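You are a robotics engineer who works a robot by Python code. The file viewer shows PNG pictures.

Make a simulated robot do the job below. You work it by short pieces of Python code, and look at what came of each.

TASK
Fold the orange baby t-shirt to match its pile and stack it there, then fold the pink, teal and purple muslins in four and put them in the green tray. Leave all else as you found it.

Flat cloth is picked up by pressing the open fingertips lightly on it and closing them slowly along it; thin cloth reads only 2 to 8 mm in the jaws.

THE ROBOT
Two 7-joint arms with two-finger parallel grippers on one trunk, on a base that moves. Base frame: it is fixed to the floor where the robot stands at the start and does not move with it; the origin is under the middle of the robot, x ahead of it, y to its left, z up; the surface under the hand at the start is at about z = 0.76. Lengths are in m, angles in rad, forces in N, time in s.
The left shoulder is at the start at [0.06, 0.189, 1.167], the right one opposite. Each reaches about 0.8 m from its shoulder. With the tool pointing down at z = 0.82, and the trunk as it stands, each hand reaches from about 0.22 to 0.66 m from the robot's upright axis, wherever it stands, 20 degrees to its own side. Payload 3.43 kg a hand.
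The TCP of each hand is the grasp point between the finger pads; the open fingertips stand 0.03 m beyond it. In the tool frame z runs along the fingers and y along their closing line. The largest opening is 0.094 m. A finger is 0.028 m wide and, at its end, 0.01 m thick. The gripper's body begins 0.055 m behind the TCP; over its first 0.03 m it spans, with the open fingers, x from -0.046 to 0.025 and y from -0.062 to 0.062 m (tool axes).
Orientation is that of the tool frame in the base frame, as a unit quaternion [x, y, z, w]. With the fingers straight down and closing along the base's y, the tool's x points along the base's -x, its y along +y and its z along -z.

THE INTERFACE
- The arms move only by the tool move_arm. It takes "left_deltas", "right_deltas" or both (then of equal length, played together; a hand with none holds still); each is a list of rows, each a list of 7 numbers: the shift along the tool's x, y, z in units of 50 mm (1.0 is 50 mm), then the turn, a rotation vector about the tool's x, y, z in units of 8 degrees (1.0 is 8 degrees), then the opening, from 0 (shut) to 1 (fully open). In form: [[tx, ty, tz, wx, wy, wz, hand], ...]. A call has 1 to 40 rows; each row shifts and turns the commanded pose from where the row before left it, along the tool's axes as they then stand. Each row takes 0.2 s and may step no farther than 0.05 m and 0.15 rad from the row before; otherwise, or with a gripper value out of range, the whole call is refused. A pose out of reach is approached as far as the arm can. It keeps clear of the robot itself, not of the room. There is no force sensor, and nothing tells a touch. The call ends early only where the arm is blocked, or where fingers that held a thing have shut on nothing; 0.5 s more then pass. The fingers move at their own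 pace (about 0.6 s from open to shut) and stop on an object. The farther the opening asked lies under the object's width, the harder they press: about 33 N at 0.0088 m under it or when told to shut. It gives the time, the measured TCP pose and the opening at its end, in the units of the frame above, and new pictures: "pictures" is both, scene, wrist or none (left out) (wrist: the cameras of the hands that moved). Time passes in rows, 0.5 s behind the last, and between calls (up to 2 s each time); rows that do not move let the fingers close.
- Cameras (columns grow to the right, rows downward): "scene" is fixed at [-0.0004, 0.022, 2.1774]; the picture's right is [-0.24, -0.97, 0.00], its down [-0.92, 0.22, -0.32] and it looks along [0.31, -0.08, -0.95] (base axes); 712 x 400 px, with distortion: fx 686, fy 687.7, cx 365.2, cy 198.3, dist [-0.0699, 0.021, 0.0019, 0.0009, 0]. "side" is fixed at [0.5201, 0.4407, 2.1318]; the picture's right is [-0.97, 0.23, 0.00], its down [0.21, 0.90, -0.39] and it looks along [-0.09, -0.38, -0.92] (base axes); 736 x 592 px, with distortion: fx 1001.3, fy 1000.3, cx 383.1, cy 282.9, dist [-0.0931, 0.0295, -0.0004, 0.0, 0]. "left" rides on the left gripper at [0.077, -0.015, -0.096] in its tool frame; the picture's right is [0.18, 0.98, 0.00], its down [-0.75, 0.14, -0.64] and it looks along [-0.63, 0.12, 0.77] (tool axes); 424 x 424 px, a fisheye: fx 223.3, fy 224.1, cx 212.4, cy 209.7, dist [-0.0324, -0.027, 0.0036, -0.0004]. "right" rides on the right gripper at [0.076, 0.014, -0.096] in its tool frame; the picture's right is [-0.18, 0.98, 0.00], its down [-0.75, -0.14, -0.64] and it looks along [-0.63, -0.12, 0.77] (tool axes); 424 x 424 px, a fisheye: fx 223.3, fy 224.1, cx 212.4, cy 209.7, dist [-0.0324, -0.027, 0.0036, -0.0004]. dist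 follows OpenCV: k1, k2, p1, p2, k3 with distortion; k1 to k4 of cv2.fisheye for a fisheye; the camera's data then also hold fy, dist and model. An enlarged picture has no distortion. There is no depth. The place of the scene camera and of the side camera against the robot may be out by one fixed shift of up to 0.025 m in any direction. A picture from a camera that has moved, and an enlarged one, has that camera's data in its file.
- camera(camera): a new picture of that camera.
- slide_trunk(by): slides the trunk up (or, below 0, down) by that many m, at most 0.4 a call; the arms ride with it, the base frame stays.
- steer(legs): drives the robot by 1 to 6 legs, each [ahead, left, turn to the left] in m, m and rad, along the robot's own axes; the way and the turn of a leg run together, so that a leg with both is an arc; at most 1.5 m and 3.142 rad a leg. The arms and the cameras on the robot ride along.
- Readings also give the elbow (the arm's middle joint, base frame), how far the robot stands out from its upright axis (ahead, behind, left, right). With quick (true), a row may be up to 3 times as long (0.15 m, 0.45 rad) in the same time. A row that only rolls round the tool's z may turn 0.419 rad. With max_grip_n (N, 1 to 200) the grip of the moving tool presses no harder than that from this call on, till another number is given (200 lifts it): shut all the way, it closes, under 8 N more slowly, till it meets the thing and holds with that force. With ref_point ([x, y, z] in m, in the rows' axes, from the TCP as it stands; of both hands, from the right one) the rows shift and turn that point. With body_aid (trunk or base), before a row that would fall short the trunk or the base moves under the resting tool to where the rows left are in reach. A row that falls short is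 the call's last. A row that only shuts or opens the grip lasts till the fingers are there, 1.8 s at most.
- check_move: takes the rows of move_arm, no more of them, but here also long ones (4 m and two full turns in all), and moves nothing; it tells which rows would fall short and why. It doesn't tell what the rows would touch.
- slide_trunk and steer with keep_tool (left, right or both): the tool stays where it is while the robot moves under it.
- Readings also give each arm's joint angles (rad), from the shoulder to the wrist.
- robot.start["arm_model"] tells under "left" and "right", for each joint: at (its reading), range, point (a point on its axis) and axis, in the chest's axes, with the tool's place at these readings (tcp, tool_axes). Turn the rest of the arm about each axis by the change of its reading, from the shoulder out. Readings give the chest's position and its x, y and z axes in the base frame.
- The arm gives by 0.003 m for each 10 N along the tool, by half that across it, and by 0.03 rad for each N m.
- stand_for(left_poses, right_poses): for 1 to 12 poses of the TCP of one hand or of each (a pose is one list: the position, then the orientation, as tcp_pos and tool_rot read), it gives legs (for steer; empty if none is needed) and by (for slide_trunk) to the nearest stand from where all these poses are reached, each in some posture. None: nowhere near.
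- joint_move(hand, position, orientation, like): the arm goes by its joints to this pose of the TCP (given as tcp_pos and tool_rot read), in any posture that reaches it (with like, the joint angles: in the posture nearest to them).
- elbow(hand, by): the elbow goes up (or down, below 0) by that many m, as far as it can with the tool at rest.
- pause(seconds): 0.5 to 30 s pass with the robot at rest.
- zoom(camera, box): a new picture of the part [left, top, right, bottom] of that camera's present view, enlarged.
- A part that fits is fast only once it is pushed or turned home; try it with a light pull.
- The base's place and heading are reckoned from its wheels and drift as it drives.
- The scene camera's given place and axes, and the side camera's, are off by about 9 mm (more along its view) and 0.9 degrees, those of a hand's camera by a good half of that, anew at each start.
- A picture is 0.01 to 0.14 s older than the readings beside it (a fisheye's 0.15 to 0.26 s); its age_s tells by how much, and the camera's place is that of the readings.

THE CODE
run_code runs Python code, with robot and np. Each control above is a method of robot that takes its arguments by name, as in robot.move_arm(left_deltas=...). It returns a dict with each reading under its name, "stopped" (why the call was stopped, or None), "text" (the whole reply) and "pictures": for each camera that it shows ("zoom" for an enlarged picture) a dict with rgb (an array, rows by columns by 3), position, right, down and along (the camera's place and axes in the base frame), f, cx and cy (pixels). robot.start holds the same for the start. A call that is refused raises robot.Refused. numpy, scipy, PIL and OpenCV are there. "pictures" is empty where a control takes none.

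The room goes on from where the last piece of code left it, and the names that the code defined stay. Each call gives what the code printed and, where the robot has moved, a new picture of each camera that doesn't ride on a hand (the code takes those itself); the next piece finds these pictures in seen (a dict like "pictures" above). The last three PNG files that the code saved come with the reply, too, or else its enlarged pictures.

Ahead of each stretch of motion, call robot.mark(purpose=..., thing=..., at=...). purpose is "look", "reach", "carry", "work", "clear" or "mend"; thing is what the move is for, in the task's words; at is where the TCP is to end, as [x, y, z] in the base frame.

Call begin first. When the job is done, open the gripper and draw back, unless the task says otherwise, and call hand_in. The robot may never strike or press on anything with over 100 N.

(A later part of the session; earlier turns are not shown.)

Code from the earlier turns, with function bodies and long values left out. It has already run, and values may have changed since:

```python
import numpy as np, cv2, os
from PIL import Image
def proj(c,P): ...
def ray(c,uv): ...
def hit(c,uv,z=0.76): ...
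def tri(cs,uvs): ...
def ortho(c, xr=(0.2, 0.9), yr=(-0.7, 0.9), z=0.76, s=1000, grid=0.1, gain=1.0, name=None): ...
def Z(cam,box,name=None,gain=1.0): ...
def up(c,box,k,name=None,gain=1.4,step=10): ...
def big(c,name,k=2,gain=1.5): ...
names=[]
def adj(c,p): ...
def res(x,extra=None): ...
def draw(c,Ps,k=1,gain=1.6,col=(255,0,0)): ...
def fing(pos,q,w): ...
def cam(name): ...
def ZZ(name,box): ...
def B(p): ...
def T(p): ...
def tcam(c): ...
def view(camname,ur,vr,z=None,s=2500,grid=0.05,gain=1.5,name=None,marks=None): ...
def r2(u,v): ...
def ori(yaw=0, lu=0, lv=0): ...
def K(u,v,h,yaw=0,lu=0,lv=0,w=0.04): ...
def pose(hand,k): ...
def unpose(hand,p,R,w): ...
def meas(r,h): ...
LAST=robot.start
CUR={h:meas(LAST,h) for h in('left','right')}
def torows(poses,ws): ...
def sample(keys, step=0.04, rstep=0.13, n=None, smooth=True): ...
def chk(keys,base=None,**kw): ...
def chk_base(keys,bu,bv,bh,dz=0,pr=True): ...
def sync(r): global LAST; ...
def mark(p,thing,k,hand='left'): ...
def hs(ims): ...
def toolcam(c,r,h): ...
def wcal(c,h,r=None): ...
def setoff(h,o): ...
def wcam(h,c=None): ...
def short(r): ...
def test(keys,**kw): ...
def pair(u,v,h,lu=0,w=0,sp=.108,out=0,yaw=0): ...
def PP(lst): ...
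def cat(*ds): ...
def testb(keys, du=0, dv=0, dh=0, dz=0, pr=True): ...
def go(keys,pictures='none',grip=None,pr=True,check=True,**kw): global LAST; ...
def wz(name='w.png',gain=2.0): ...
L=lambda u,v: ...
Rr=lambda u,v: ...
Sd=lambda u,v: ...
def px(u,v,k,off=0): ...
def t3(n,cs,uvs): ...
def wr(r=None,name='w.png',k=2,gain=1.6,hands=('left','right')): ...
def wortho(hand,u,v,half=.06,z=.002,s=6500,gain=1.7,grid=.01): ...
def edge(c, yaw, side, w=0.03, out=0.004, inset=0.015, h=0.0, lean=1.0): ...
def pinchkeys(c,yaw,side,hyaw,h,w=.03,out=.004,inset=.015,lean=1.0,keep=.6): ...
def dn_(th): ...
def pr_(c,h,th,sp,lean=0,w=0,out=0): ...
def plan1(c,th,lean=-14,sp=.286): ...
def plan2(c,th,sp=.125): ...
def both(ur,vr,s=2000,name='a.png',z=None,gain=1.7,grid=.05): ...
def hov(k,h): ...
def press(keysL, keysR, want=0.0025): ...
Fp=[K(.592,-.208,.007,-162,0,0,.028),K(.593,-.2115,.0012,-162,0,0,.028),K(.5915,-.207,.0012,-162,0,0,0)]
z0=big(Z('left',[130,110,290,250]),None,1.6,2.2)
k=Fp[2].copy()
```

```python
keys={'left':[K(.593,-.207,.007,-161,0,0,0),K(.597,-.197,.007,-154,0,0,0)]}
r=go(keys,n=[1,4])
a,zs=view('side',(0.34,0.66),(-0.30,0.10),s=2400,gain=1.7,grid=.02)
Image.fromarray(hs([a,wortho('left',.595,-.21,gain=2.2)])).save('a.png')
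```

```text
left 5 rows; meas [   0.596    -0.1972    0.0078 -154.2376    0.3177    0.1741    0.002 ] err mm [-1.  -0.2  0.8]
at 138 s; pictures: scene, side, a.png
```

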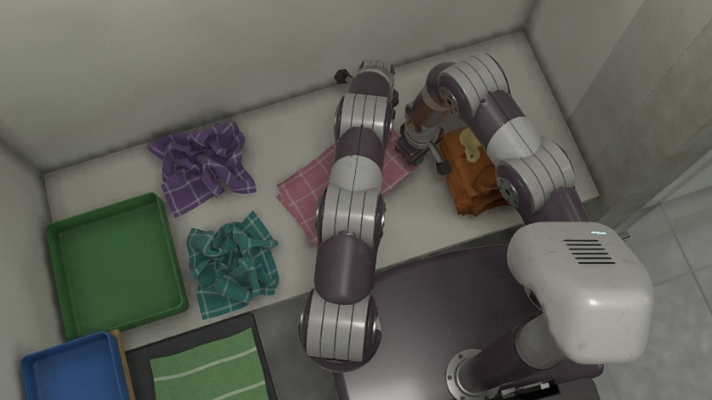

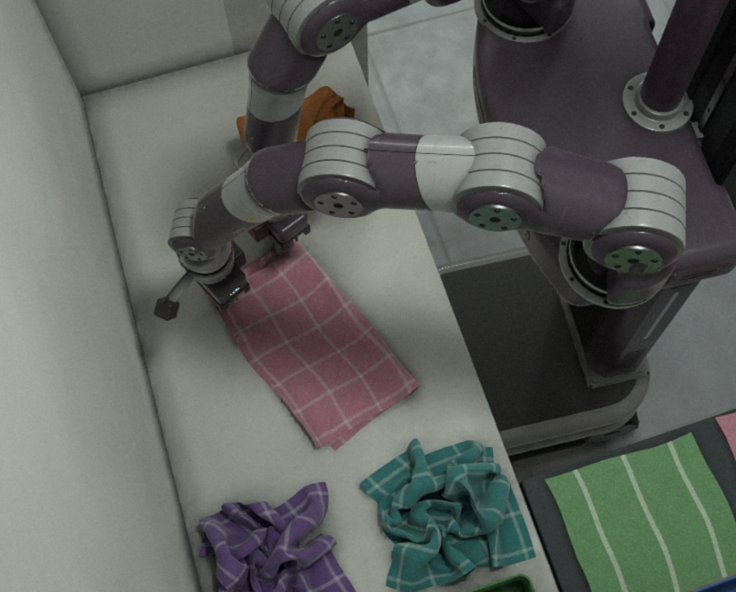

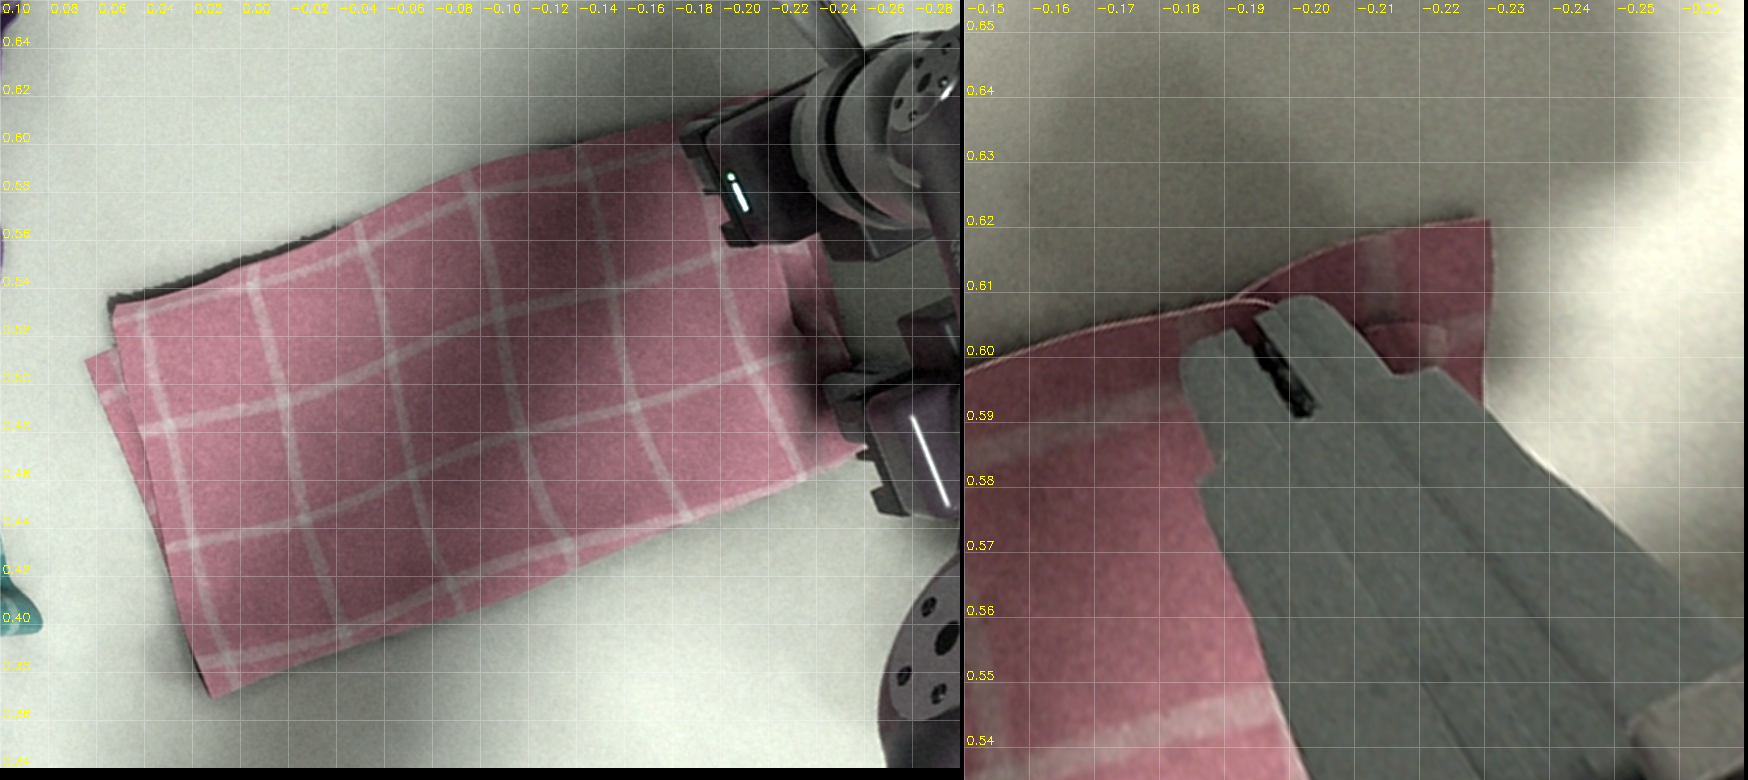

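```python
Cp=pinchkeys((.533,.052),195,-1,-75,.0005,w=.026,keep=.8)
print(Cp[1])
keys={'left':[K(.598,-.200,.008,-154,0,0,.02),K(.595,-.19,.035,-148,0,0,.026),K(.55,-.03,.05,-95,0,0,.026),hov(Cp[0],.035)]}
mark('mend','pink muslin',Cp[1])
r=go(keys,n=[3,1,0,0],rstep=.14)
a,zs=view('side',(0.34,0.66),(-0.30,0.10),s=2400,gain=1.7,grid=.02)
Image.fromarray(hs([a,wortho('left',.52,.03,gain=1.8)])).save('a.png')
```

```text
[  0.5282   0.0352   0.0005 -75.       0.9659   0.2588   0.026 ]
left 14 rows; meas [  0.5285   0.0354   0.0349 -74.9307   0.8805   0.1573   0.0257] err mm [ 0.3  0.2 -0.1]
at 142 s; pictures: scene, side, a.png
```

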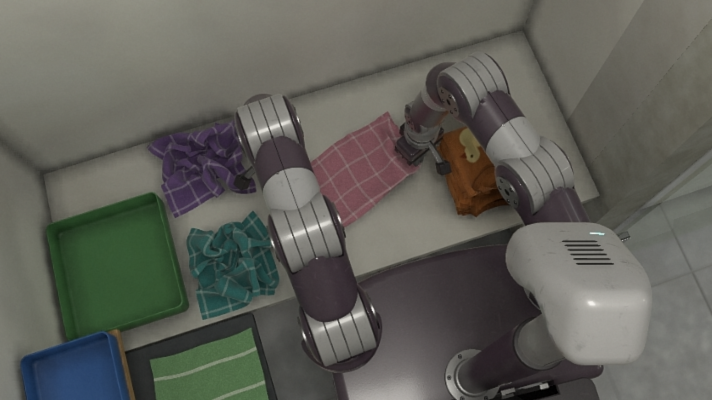

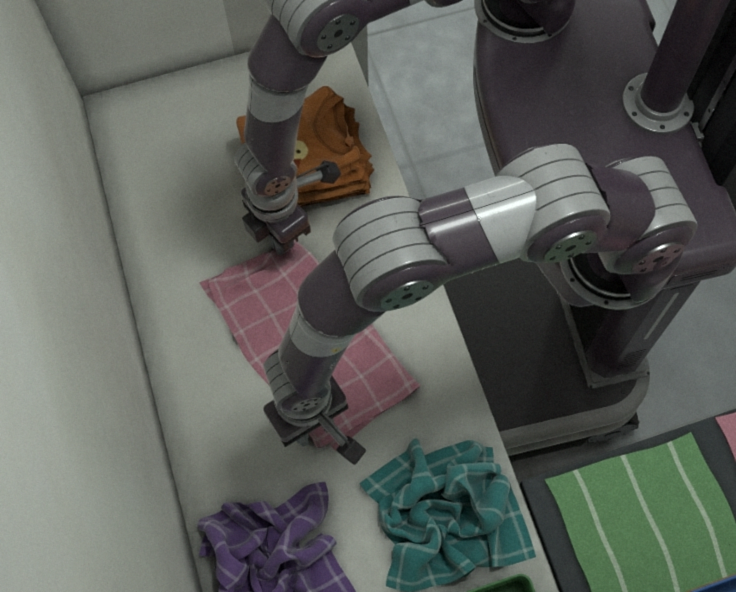

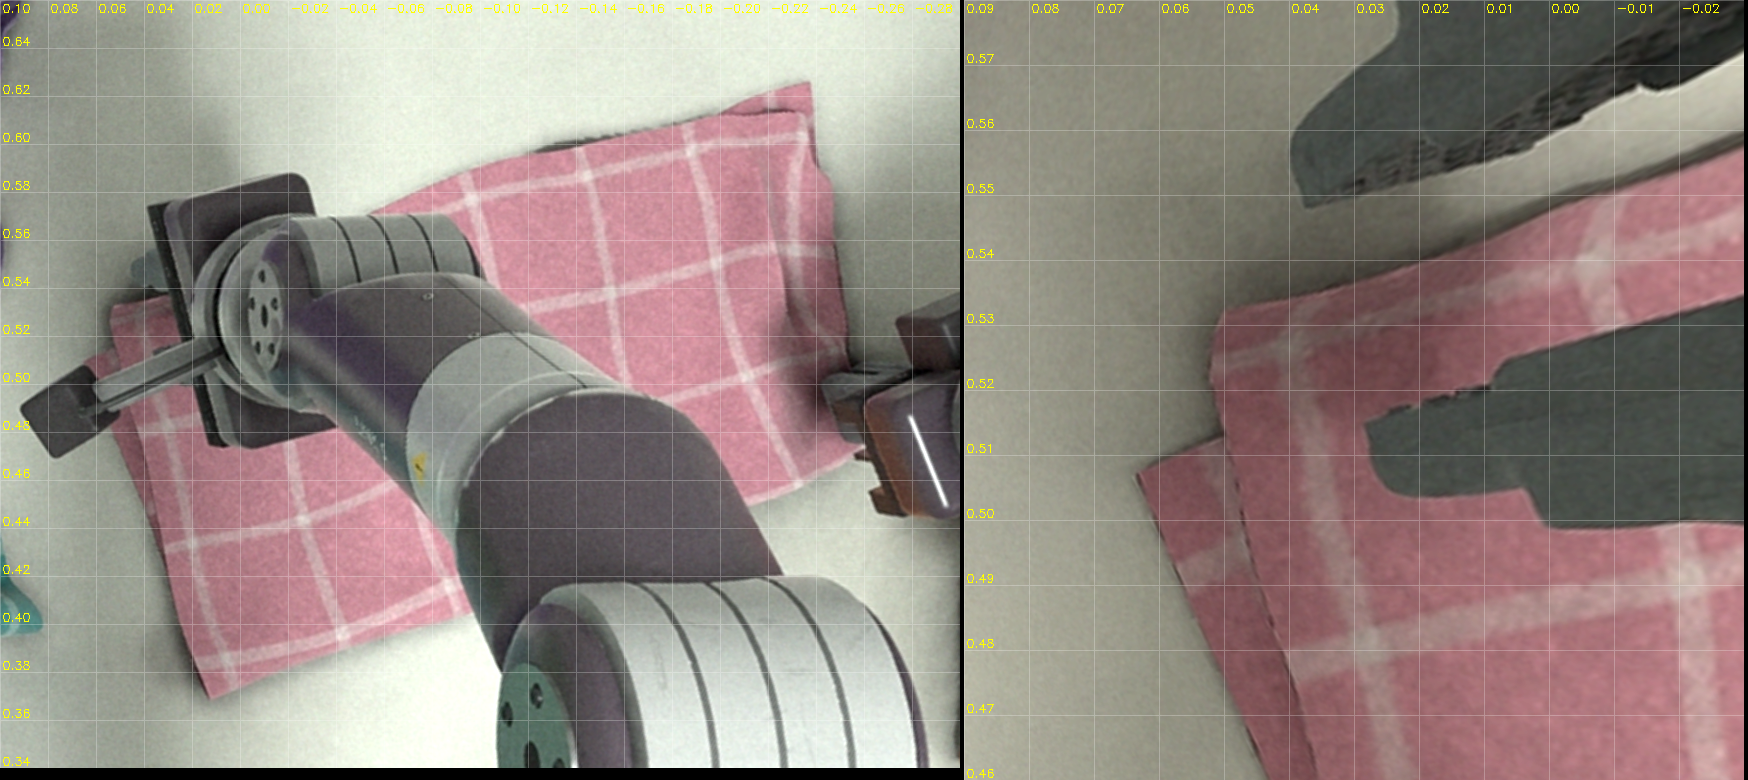

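```python
r=go({'left':Cp[:2]},step=[.025,.008]);r=press(Cp,None,want=.002)
keys={'left':[K(.505,.036,.04,-73,0,0,0),K(.45,.03,.085,-70,0,0,0),K(.462,.034,.05,-69,0,0,0),K(.484,.042,.012,-69,0,0,0)]}
r=go(keys,step=.022,pictures='wrist')
a,zs=view('side',(0.34,0.66),(-0.30,0.10),s=2400,gain=1.7,grid=.02)
Image.fromarray(hs([a,wortho('left',.47,.03,gain=1.8)])).save('a.png');wr(r)
```

```text
left 3 rows; meas [  0.5291   0.0353   0.004  -74.9307   0.8944  -0.0041   0.0257] err mm [0.9 0.1 3.5]
left 7 rows; meas [  0.5205   0.0328   0.0041 -75.0902   0.7934   0.23     0.0051] err mm [2.3 0.4 2.1]
left 11 rows; meas [  0.4855   0.042    0.0121 -69.1135   0.1385   0.1828   0.002 ] err mm [1.5 0.  0.1]
at 147 s; pictures: scene, side, a.png, w.png
```

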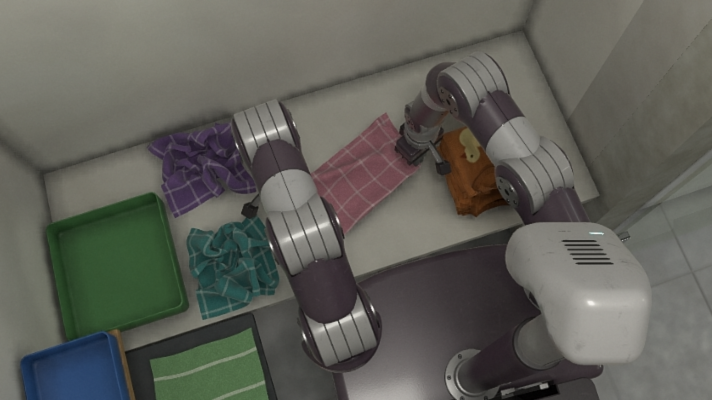

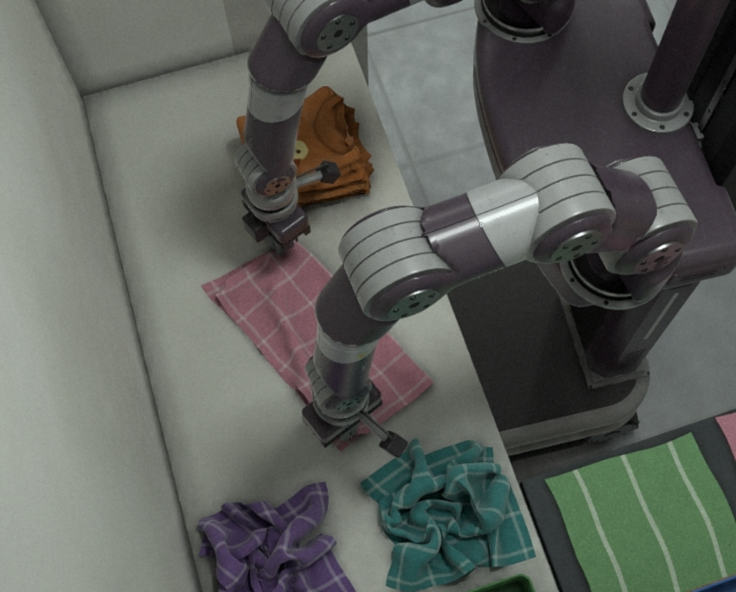

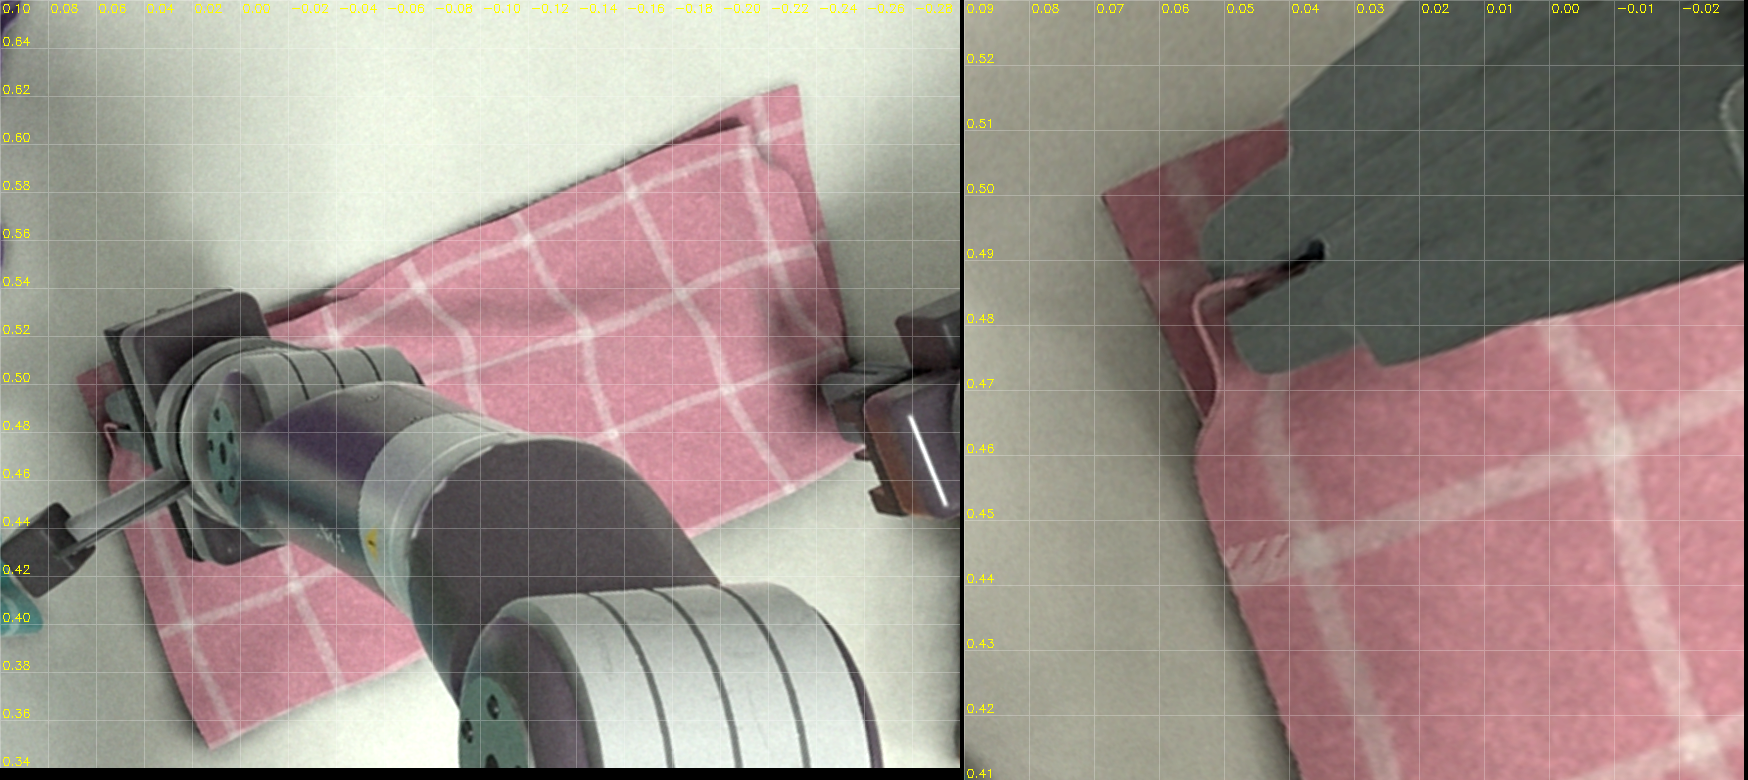

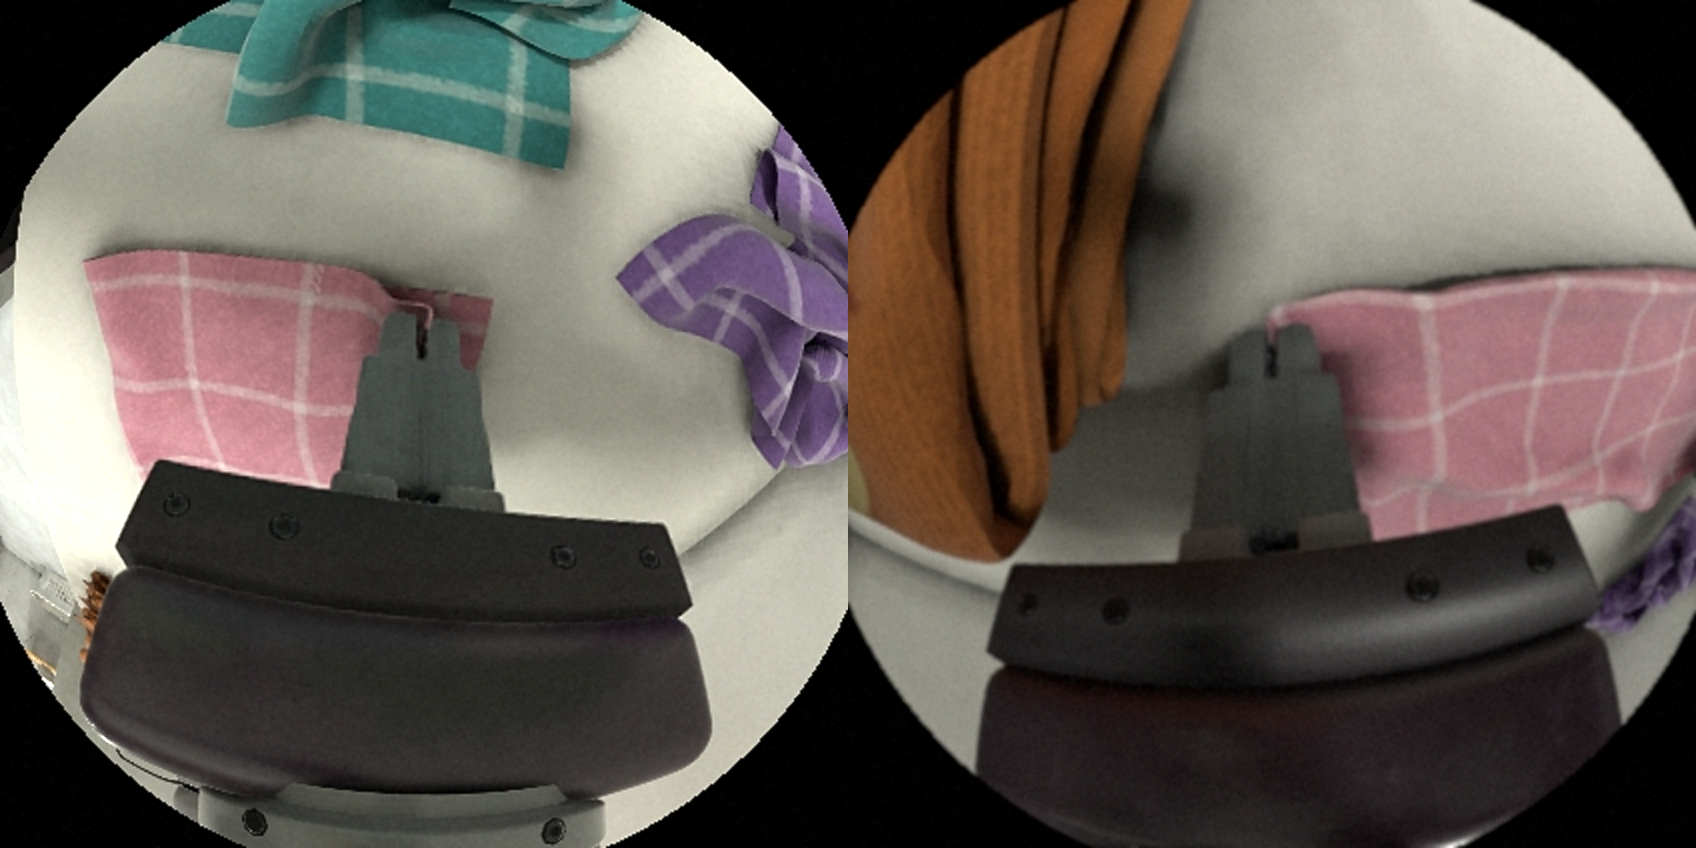

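```python
keys={'left':[K(.492,.046,.013,-69,0,0,.022),K(.50,.04,.04,-76,0,0,.03),K(.555,-.09,.05,-125,0,0,.04),K(.597,-.207,.035,-165,.3,-1.2,.045)]}
mark('reach','pink muslin',K(.597,-.207,.002,-165))
r=go(keys,n=[3,1,0,0],rstep=.14)
a,zs=view('side',(0.34,0.66),(-0.30,0.10),s=2400,gain=1.7,grid=.02)
Image.fromarray(hs([a,wortho('left',.595,-.21,gain=2.2)])).save('a.png');big(Z('left',[130,110,290,250]),'w.png',1.6,2.2)
```

```text
left 16 rows; meas [   0.5979   -0.2067    0.0358 -164.9184    0.0043   -1.3803    0.0449] err mm [0.9 0.3 0.8]
at 151 s; pictures: scene, side, a.png, w.png
```

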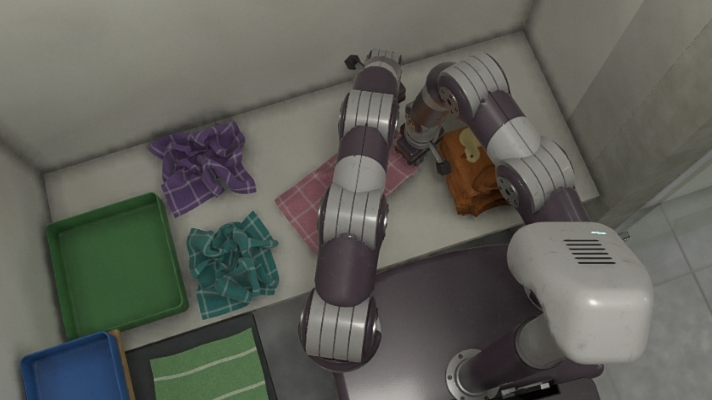

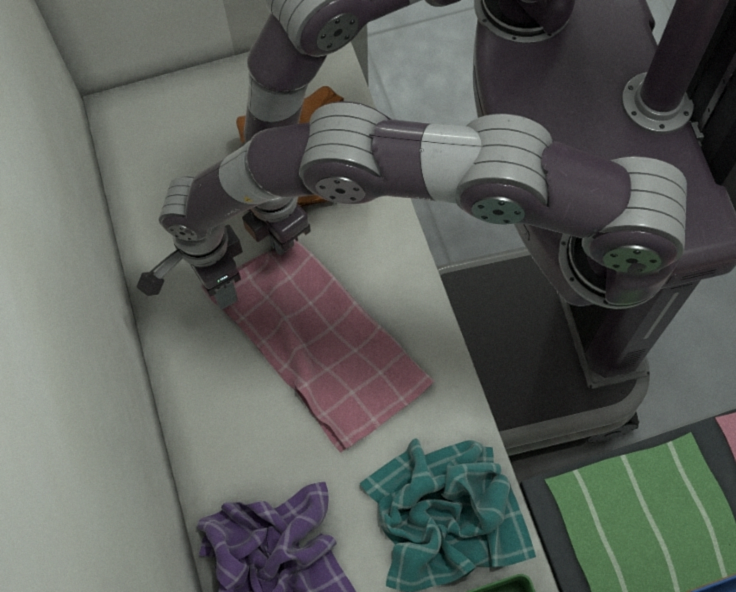

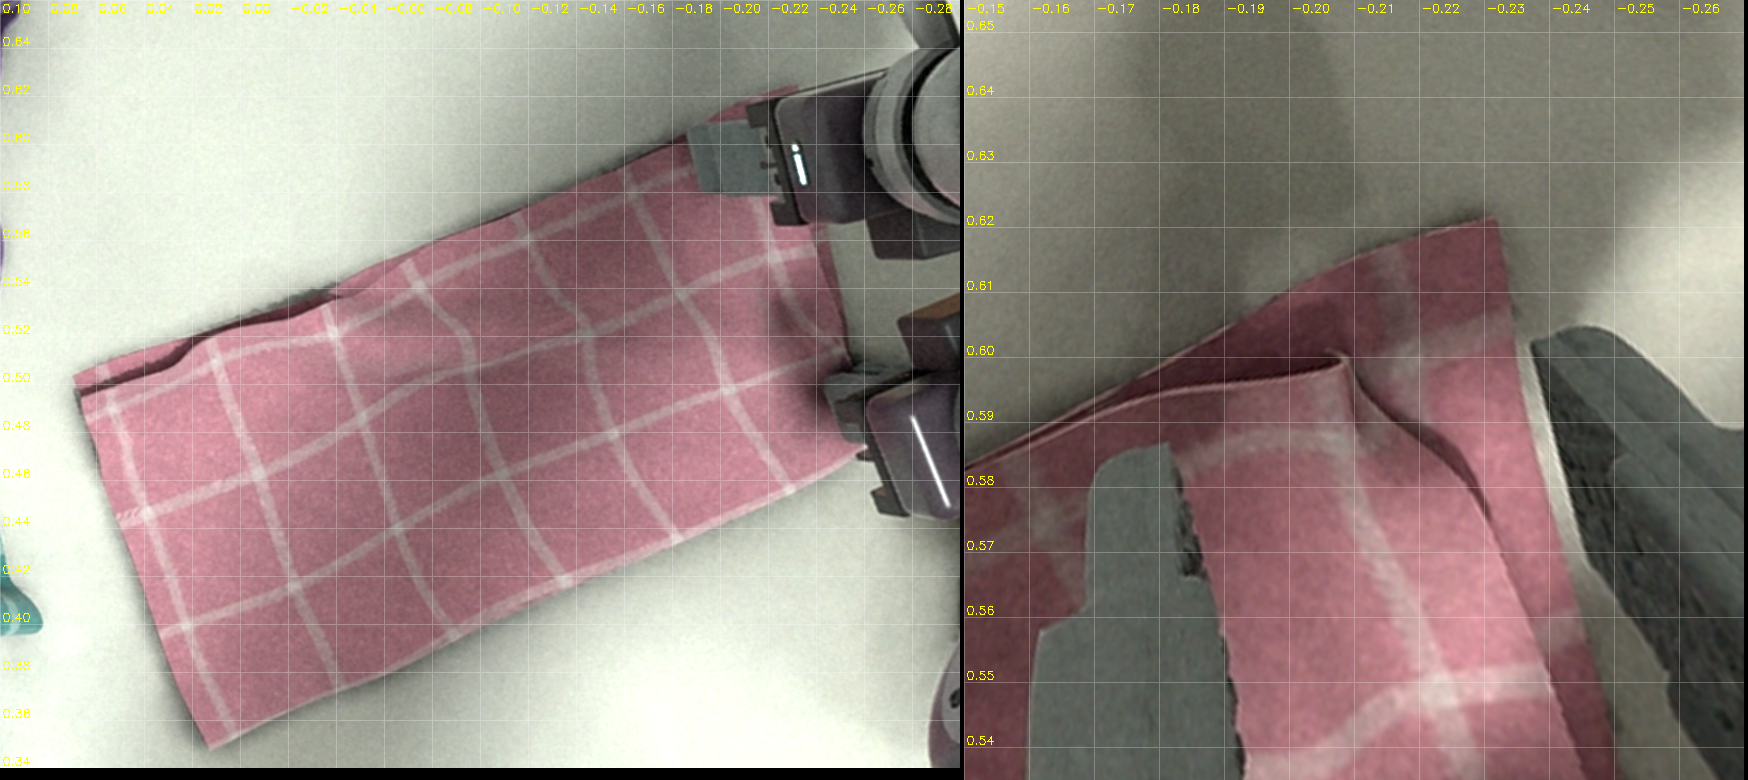

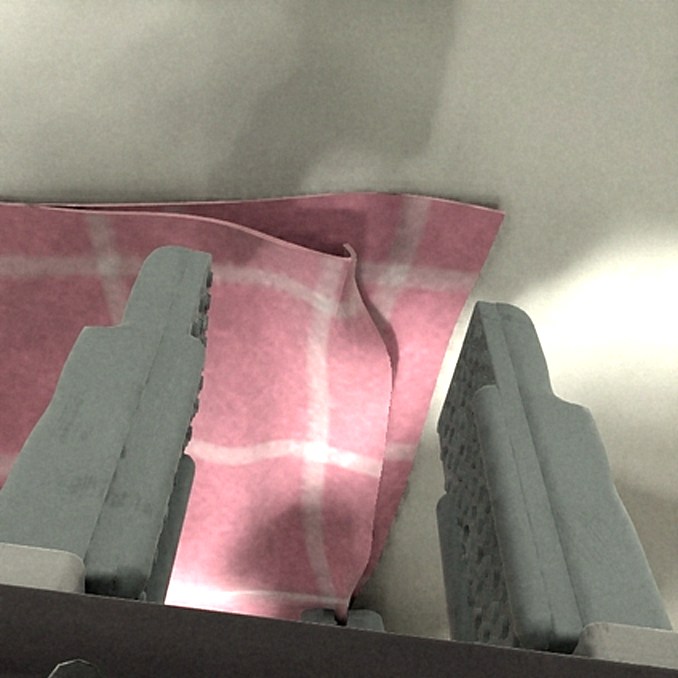

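```python
def PK(c,yaw_in,hyaw,w,lean,shift,h):
    d,_=dn_(yaw_in);return K(*(np.array(c)+shift*d),h,hyaw,*(-lean*d),w)
c=(.594,-.207)
r=go({'left':[PK(c,103,-167,.046,1.3,0,.014),PK(c,103,-167,.046,1.3,0,.0002)]},step=[.025,.007]);z0=big(Z('left',[130,110,290,250]),None,1.6,2.2)
r=go({'left':[PK(c,103,-167,.034,1.7,.006,.0002)]},n=[3]);Image.fromarray(hs([z0,big(Z('left',[130,110,290,250]),None,1.6,2.2)])).save('w.png')
```

```text
left 3 rows; meas [   0.5955   -0.2068    0.0044 -166.8972   -0.1418   -1.2736    0.0449] err mm [1.5 0.2 4.2]
left 3 rows; meas [   0.5952   -0.2026    0.004  -167.0104    0.2156   -1.479     0.0339] err mm [ 2.5 -1.4  3.8]
at 153 s; pictures: scene, side, w.png
```

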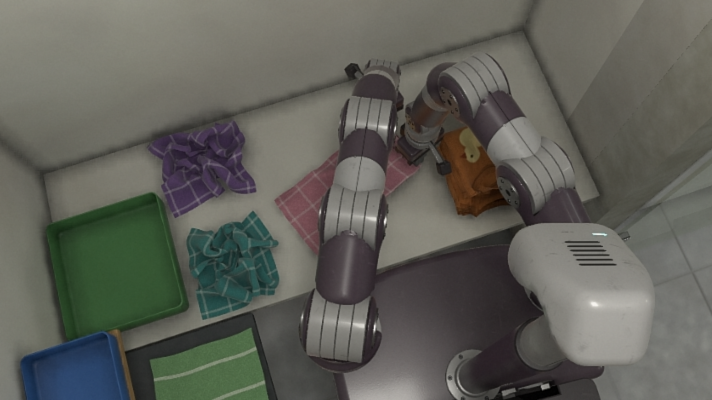

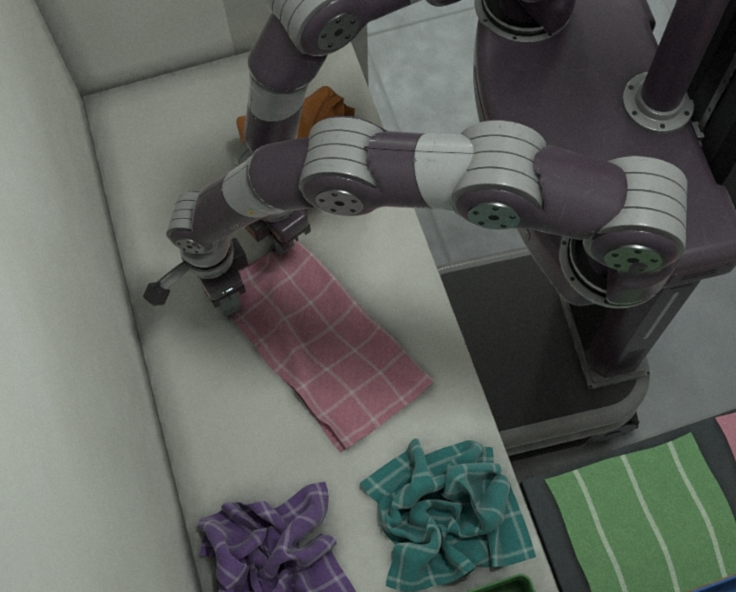

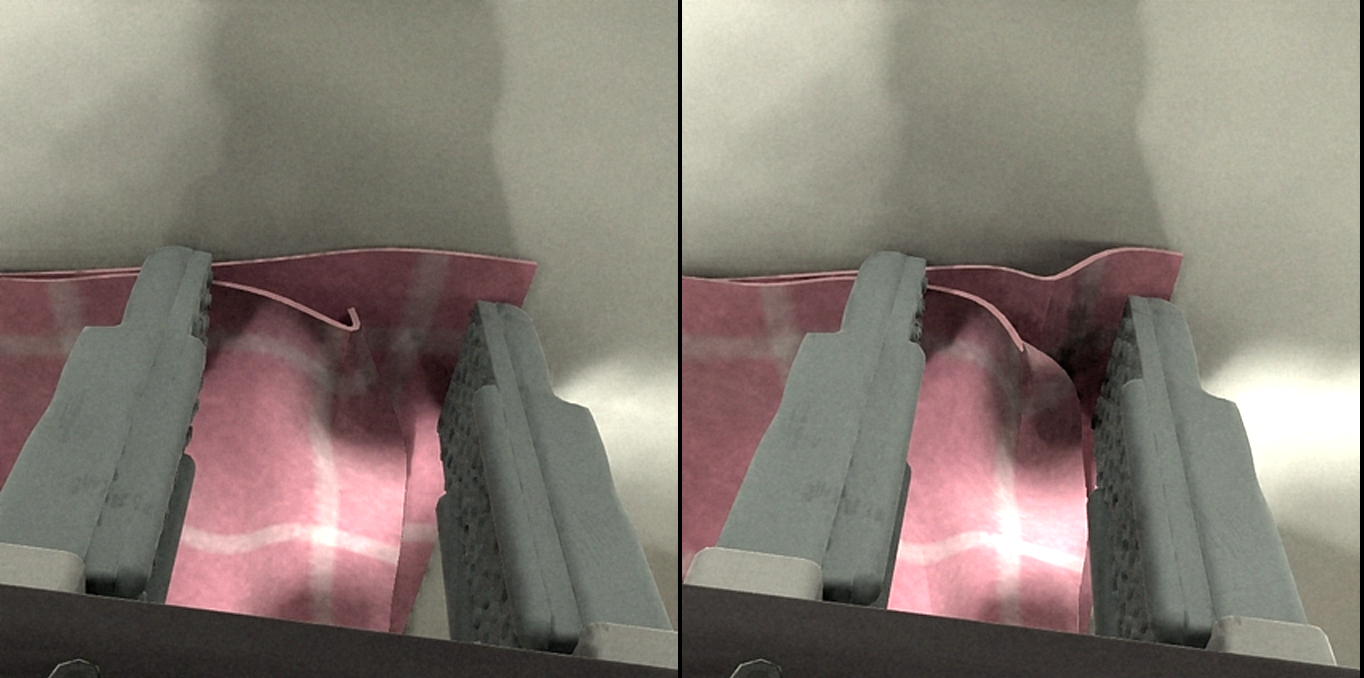

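```python
import inspect
print(CUR)
wz()
```

```text
{'left': array([   0.5927,   -0.2012,    0.0002, -167.    ,    0.3824,   -1.6564,    0.034 ]), 'right': array([ 0.4916, -0.2574,  0.0027, 22.5668,  0.3303, -0.6449,  0.    ])}
at 153 s; pictures: w.png
```

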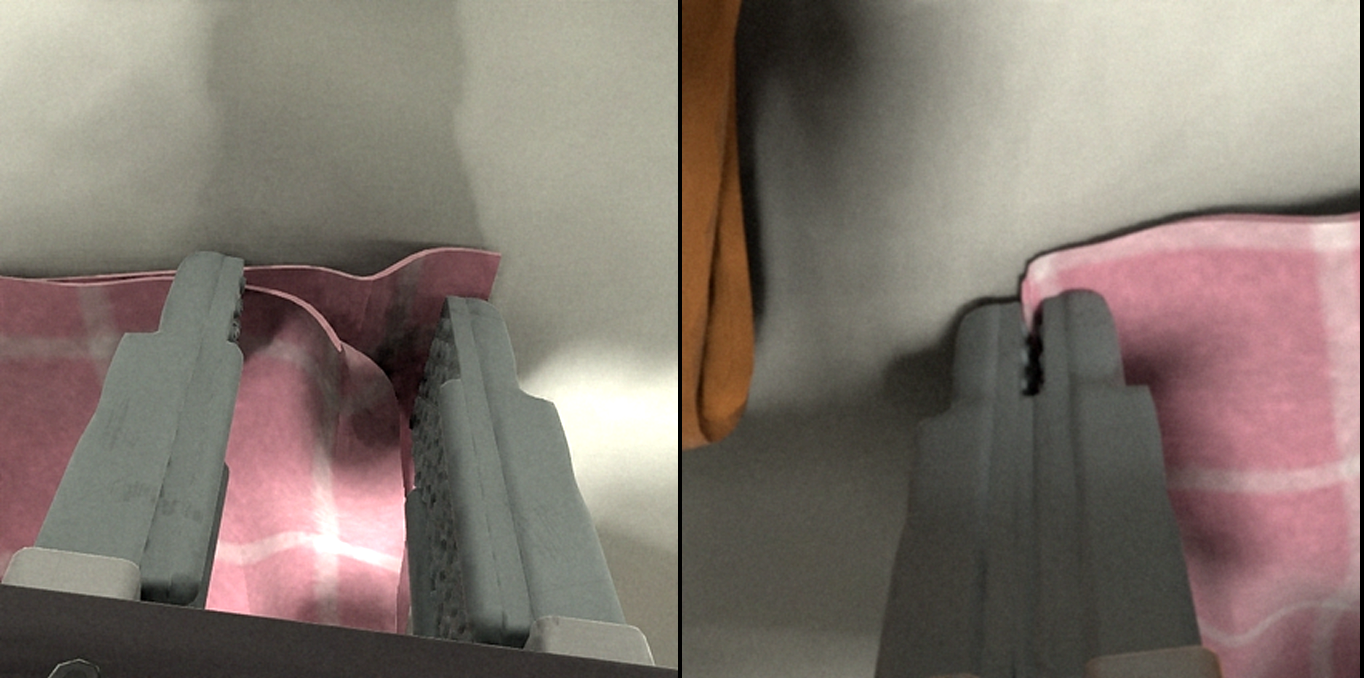

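```python
c=(.594,-.207)
mark('reach','pink muslin',PK(c,103,-167,0,5.5,.016,.001))
r=go({'left':[PK(c,103,-167,.026,2.6,.010,.0005),PK(c,103,-167,.016,4.5,.0135,.0008),PK(c,103,-167,0,5.5,.016,.0012)]},n=[2,2,4],smooth=False)
print(r['left_grip_width'],r['right_grip_width'])
wz()
both((.30,.70),(-.35,.12),s=1600)
```

```text
left 8 rows; meas [   0.5927   -0.1928    0.0046 -166.7657    1.1539   -4.9756    0.0039] err mm [ 2.3 -1.4  3.4]
0.0039 0.0023
at 155 s; pictures: scene, side, w.png, a.png
```

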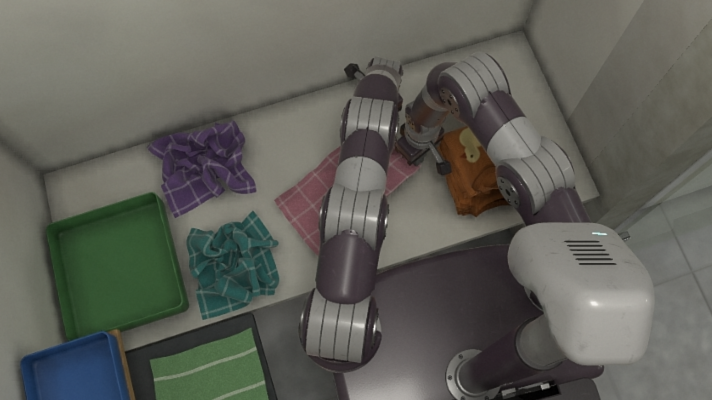

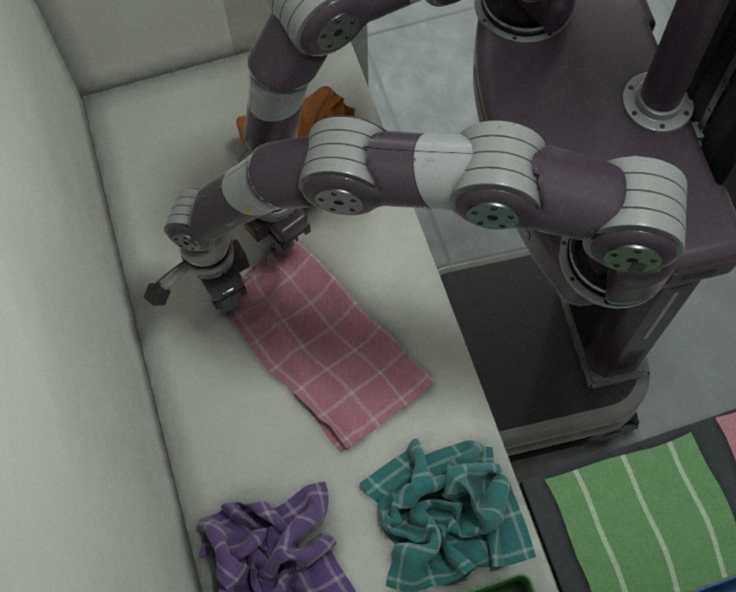

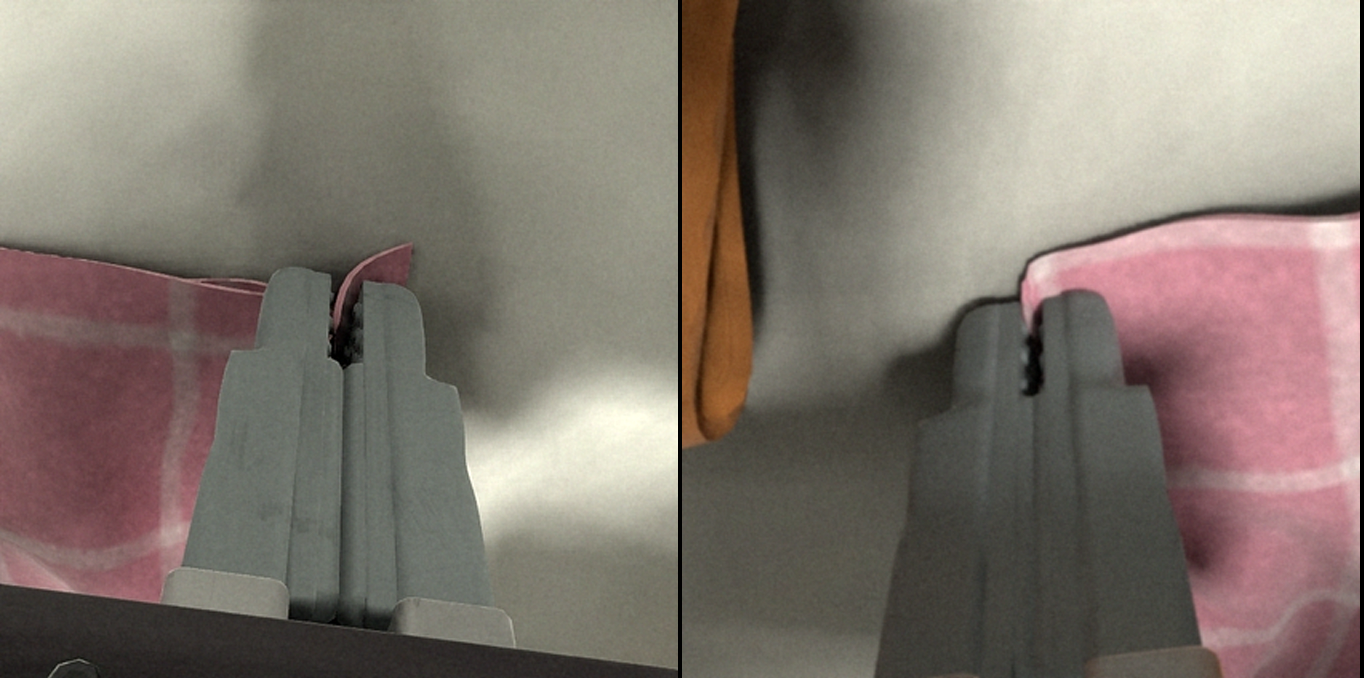

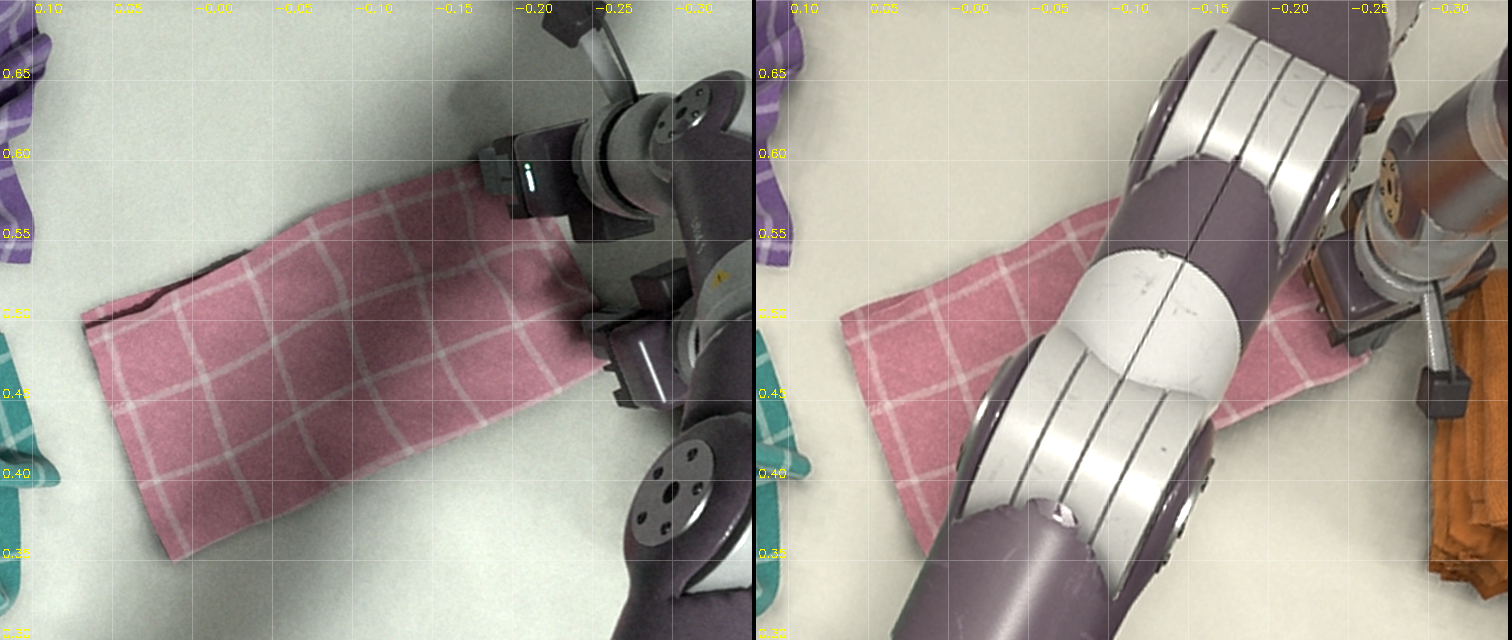

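```python
d,n=dn_(21)
L0=np.array([.5927,-.1928]);R0=np.array([.4916,-.2574])
L1=np.array([.500,.020]);R1=np.array([.375,-.003])
def arc(p0,p1,s,hmax,yaw,lean,h1=.012):
    p=p0+(p1-p0)*s[0];return K(*p,h1+(hmax-h1)*s[1],yaw,*(lean*n),0)
S=[((.04,.18),-4),((.25,.72),-2),((.5,1),2),((.76,.66),6),((.93,.2),8)]
kL=[arc(L0,L1,s,.100,y,l) for (s,l),y in zip(S,(-166,-163,-160,-159,-159))]
kR=[arc(R0,R1,s,.118,22,l) for (s,l) in S]
print(test({'left':kL+[K(*L1,.012,-159,*(8*n),0)],'right':kR+[K(*R1,.012,22,*(8*n),0)]}))
print(LAST['robot x, y, heading'],LAST['left_joints'] if 'left_joints' in LAST else [k for k in LAST])
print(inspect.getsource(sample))
```

```text
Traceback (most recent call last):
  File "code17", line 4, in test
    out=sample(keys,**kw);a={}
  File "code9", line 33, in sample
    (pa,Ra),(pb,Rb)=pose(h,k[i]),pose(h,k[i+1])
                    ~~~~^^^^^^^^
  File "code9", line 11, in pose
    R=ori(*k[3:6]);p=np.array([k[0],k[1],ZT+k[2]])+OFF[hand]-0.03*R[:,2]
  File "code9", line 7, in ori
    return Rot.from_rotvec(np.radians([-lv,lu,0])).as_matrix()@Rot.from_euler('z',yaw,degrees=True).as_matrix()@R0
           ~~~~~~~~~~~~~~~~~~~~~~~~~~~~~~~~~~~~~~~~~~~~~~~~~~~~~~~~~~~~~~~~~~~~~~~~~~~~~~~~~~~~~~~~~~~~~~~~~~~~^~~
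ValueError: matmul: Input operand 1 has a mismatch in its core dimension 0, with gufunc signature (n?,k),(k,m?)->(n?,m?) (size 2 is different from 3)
at 155 s; pictures: none, as the robot has not moved
```

```python
R0=np.diag([-1.,1.,-1.])
print(meas(LAST,'left'),meas(LAST,'right'))
import types
used=set()
for nm,f in list(globals().items()):
    if isinstance(f,types.FunctionType) and nm!='arc':
        def names(co):
            s=set(co.co_names)
            for k in co.co_consts:
                if hasattr(k,'co_names'): s|=names(k)
            return s
        used|={x for x in names(f.__code__) if x in globals() and not callable(globals()[x]) and not isinstance(globals()[x],types.ModuleType)}
print(sorted(used))
print(test({'left':kL+[K(*L1,.012,-159,*(8*n),0)],'right':kR+[K(*R1,.012,22,*(8*n),0)]}))
print(LAST['text'])
```

```text
[   0.5927   -0.1928    0.0046 -166.7657    1.1539   -4.9756    0.0039] [ 0.4914 -0.2575  0.0027 22.5668  0.217  -0.6622  0.0023]
['C0', 'CAL', 'CUR', 'LAST', 'O', 'OFF', 'R0', 'RT', 'S0', 'TH', 'WC', 'WMAX', 'ZT', 'cams', 'robot']
12 rows left hand would fall short: row 11 (row 11: the arm would meet the other arm; short by 0.011 m and 0.0 rad
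False
t: 154.8
left_tcp_pos: [0.6138, -0.1434, 0.7955]
left_tool_rot: [0.986, 0.16, -0.007, -0.044]
left_grip_width: 0.0039
left_joint angles: [-0.382, 1.292, 0.201, 0.958, -0.101, 0.749, -2.367]
left_elbow: [0.4322, -0.0869, 1.1871]
right_tcp_pos: [0.5162, -0.216, 0.7927]
right_tool_rot: [-0.24, 0.971, 0.006, -0.001]
right_grip_width: 0.0023
right_joint angles: [-0.333, 1.091, 0.164, 1.665, 0.052, 0.222, -0.199]
right_elbow: [0.428, -0.2491, 1.2549]
left joints allow a turn about the tool's z of: [0.524, -5.236]
trunk travel left (down, up): [-0.738, 0.252]
robot x, y, heading: [0.0823, -0.1598, 0.002]
stands out: [0.63, 0.26, 0.27, 0.27]
chest position: [0.0836, -0.1605, 1.1652]
chest axes: [[1.0, 0.0034, -0.0018], [-0.0034, 1.0, 0.0004], [0.0018, -0.0004, 1.0]]
at 155 s; pictures: scene, side
```

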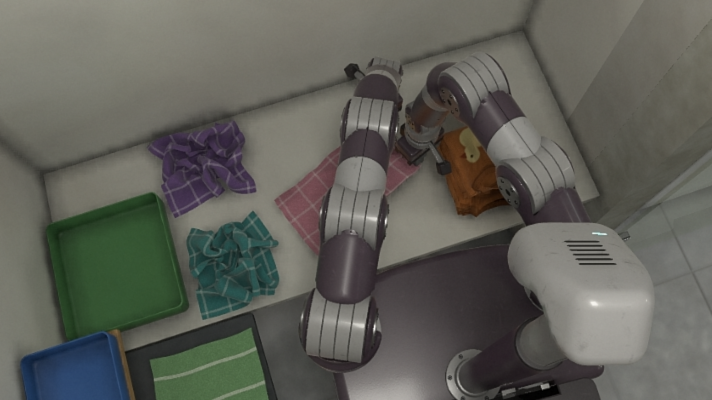

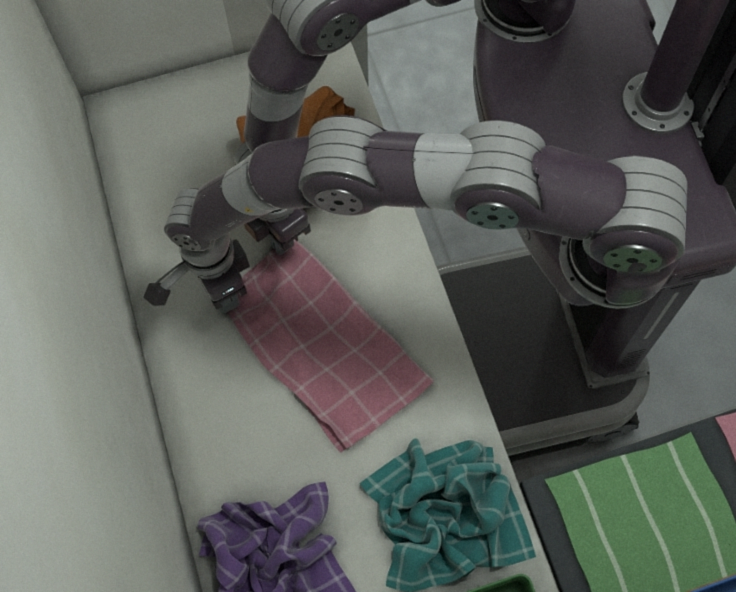

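```python
def xfold(l0,r0,l1,r1,leanL,leanR,yL=-159,yR=22,hL=.100,hR=.118,h1=.012,y0=-167):
    SS=[(.04,.18),(.25,.72),(.5,1),(.76,.66),(.93,.2),(1,0)]
    a=[];b=[]
    for s,t in SS:
        a.append(K(*(l0+(l1-l0)*s),h1+(hL-h1)*t,y0+(yL-y0)*min(1,2*s),*(CUR['left'][4:6]*(1-s)+np.array(leanL)*s),0))
        b.append(K(*(r0+(r1-r0)*s),h1+(hR-h1)*t,yR,*(CUR['right'][4:6]*(1-s)+np.array(leanR)*s),0))
    return {'left':a,'right':b}
l0=np.array([.5927,-.1928]);r0=np.array([.4916,-.2574]);l1=np.array([.500,.020]);r1=np.array([.375,-.003])
for lL,lR in [((0,5),(0,0)),((0,8),(0,-3)),((2,8),(-3,-3)),((0,5),(-4,0)),((0,10),(0,-6))]:
    print(lL,lR,test(xfold(l0,r0,l1,r1,lL,lR)))
kk=xfold(l0,r0,l1,r1,(0,8),(0,5))
for a in[(0,.05,0),(0,.1,0),(0,.15,0),(0,.1,10),(0,.15,10),(0,0,10),(0,0,15)]:
    testb({h:v[2:] for h,v in kk.items()},*a)
```

```text
(0, 5) (0, 0) True
12 rows left hand would fall short: row 12 (row 12: joint 3, 7 at its end (1 is at the shoulder); short by 0.016 m and 0.017 rad
(0, 8) (0, -3) False
12 rows left hand would fall short: row 12 (row 12: joint 3, 7 at its end (1 is at the shoulder); short by 0.008 m and 0.0 rad
(2, 8) (-3, -3) False
(0, 5) (-4, 0) True
12 rows left hand would fall short: row 12 (row 12: joint 3, 7 at its end (1 is at the shoulder); short by 0.026 m and 0.035 rad
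(0, 10) (0, -6) False
(0, 0.05, 0, 0) ok
(0, 0.1, 0, 0) ok
(0, 0.15, 0, 0) ok
(0, 0.1, 10, 0) left hand would fall short: row 3 (row 3: the arm would meet the other arm; short by 0.011 m and 0.0 rad
(0, 0.15, 10, 0) ok
(0, 0, 10, 0) ok
(0, 0, 15, 0) left hand would fall short: row 3 (row 3: the arm would meet the other arm; short by 0.02 m and 0.017 rad
at 155 s; pictures: scene, side
```

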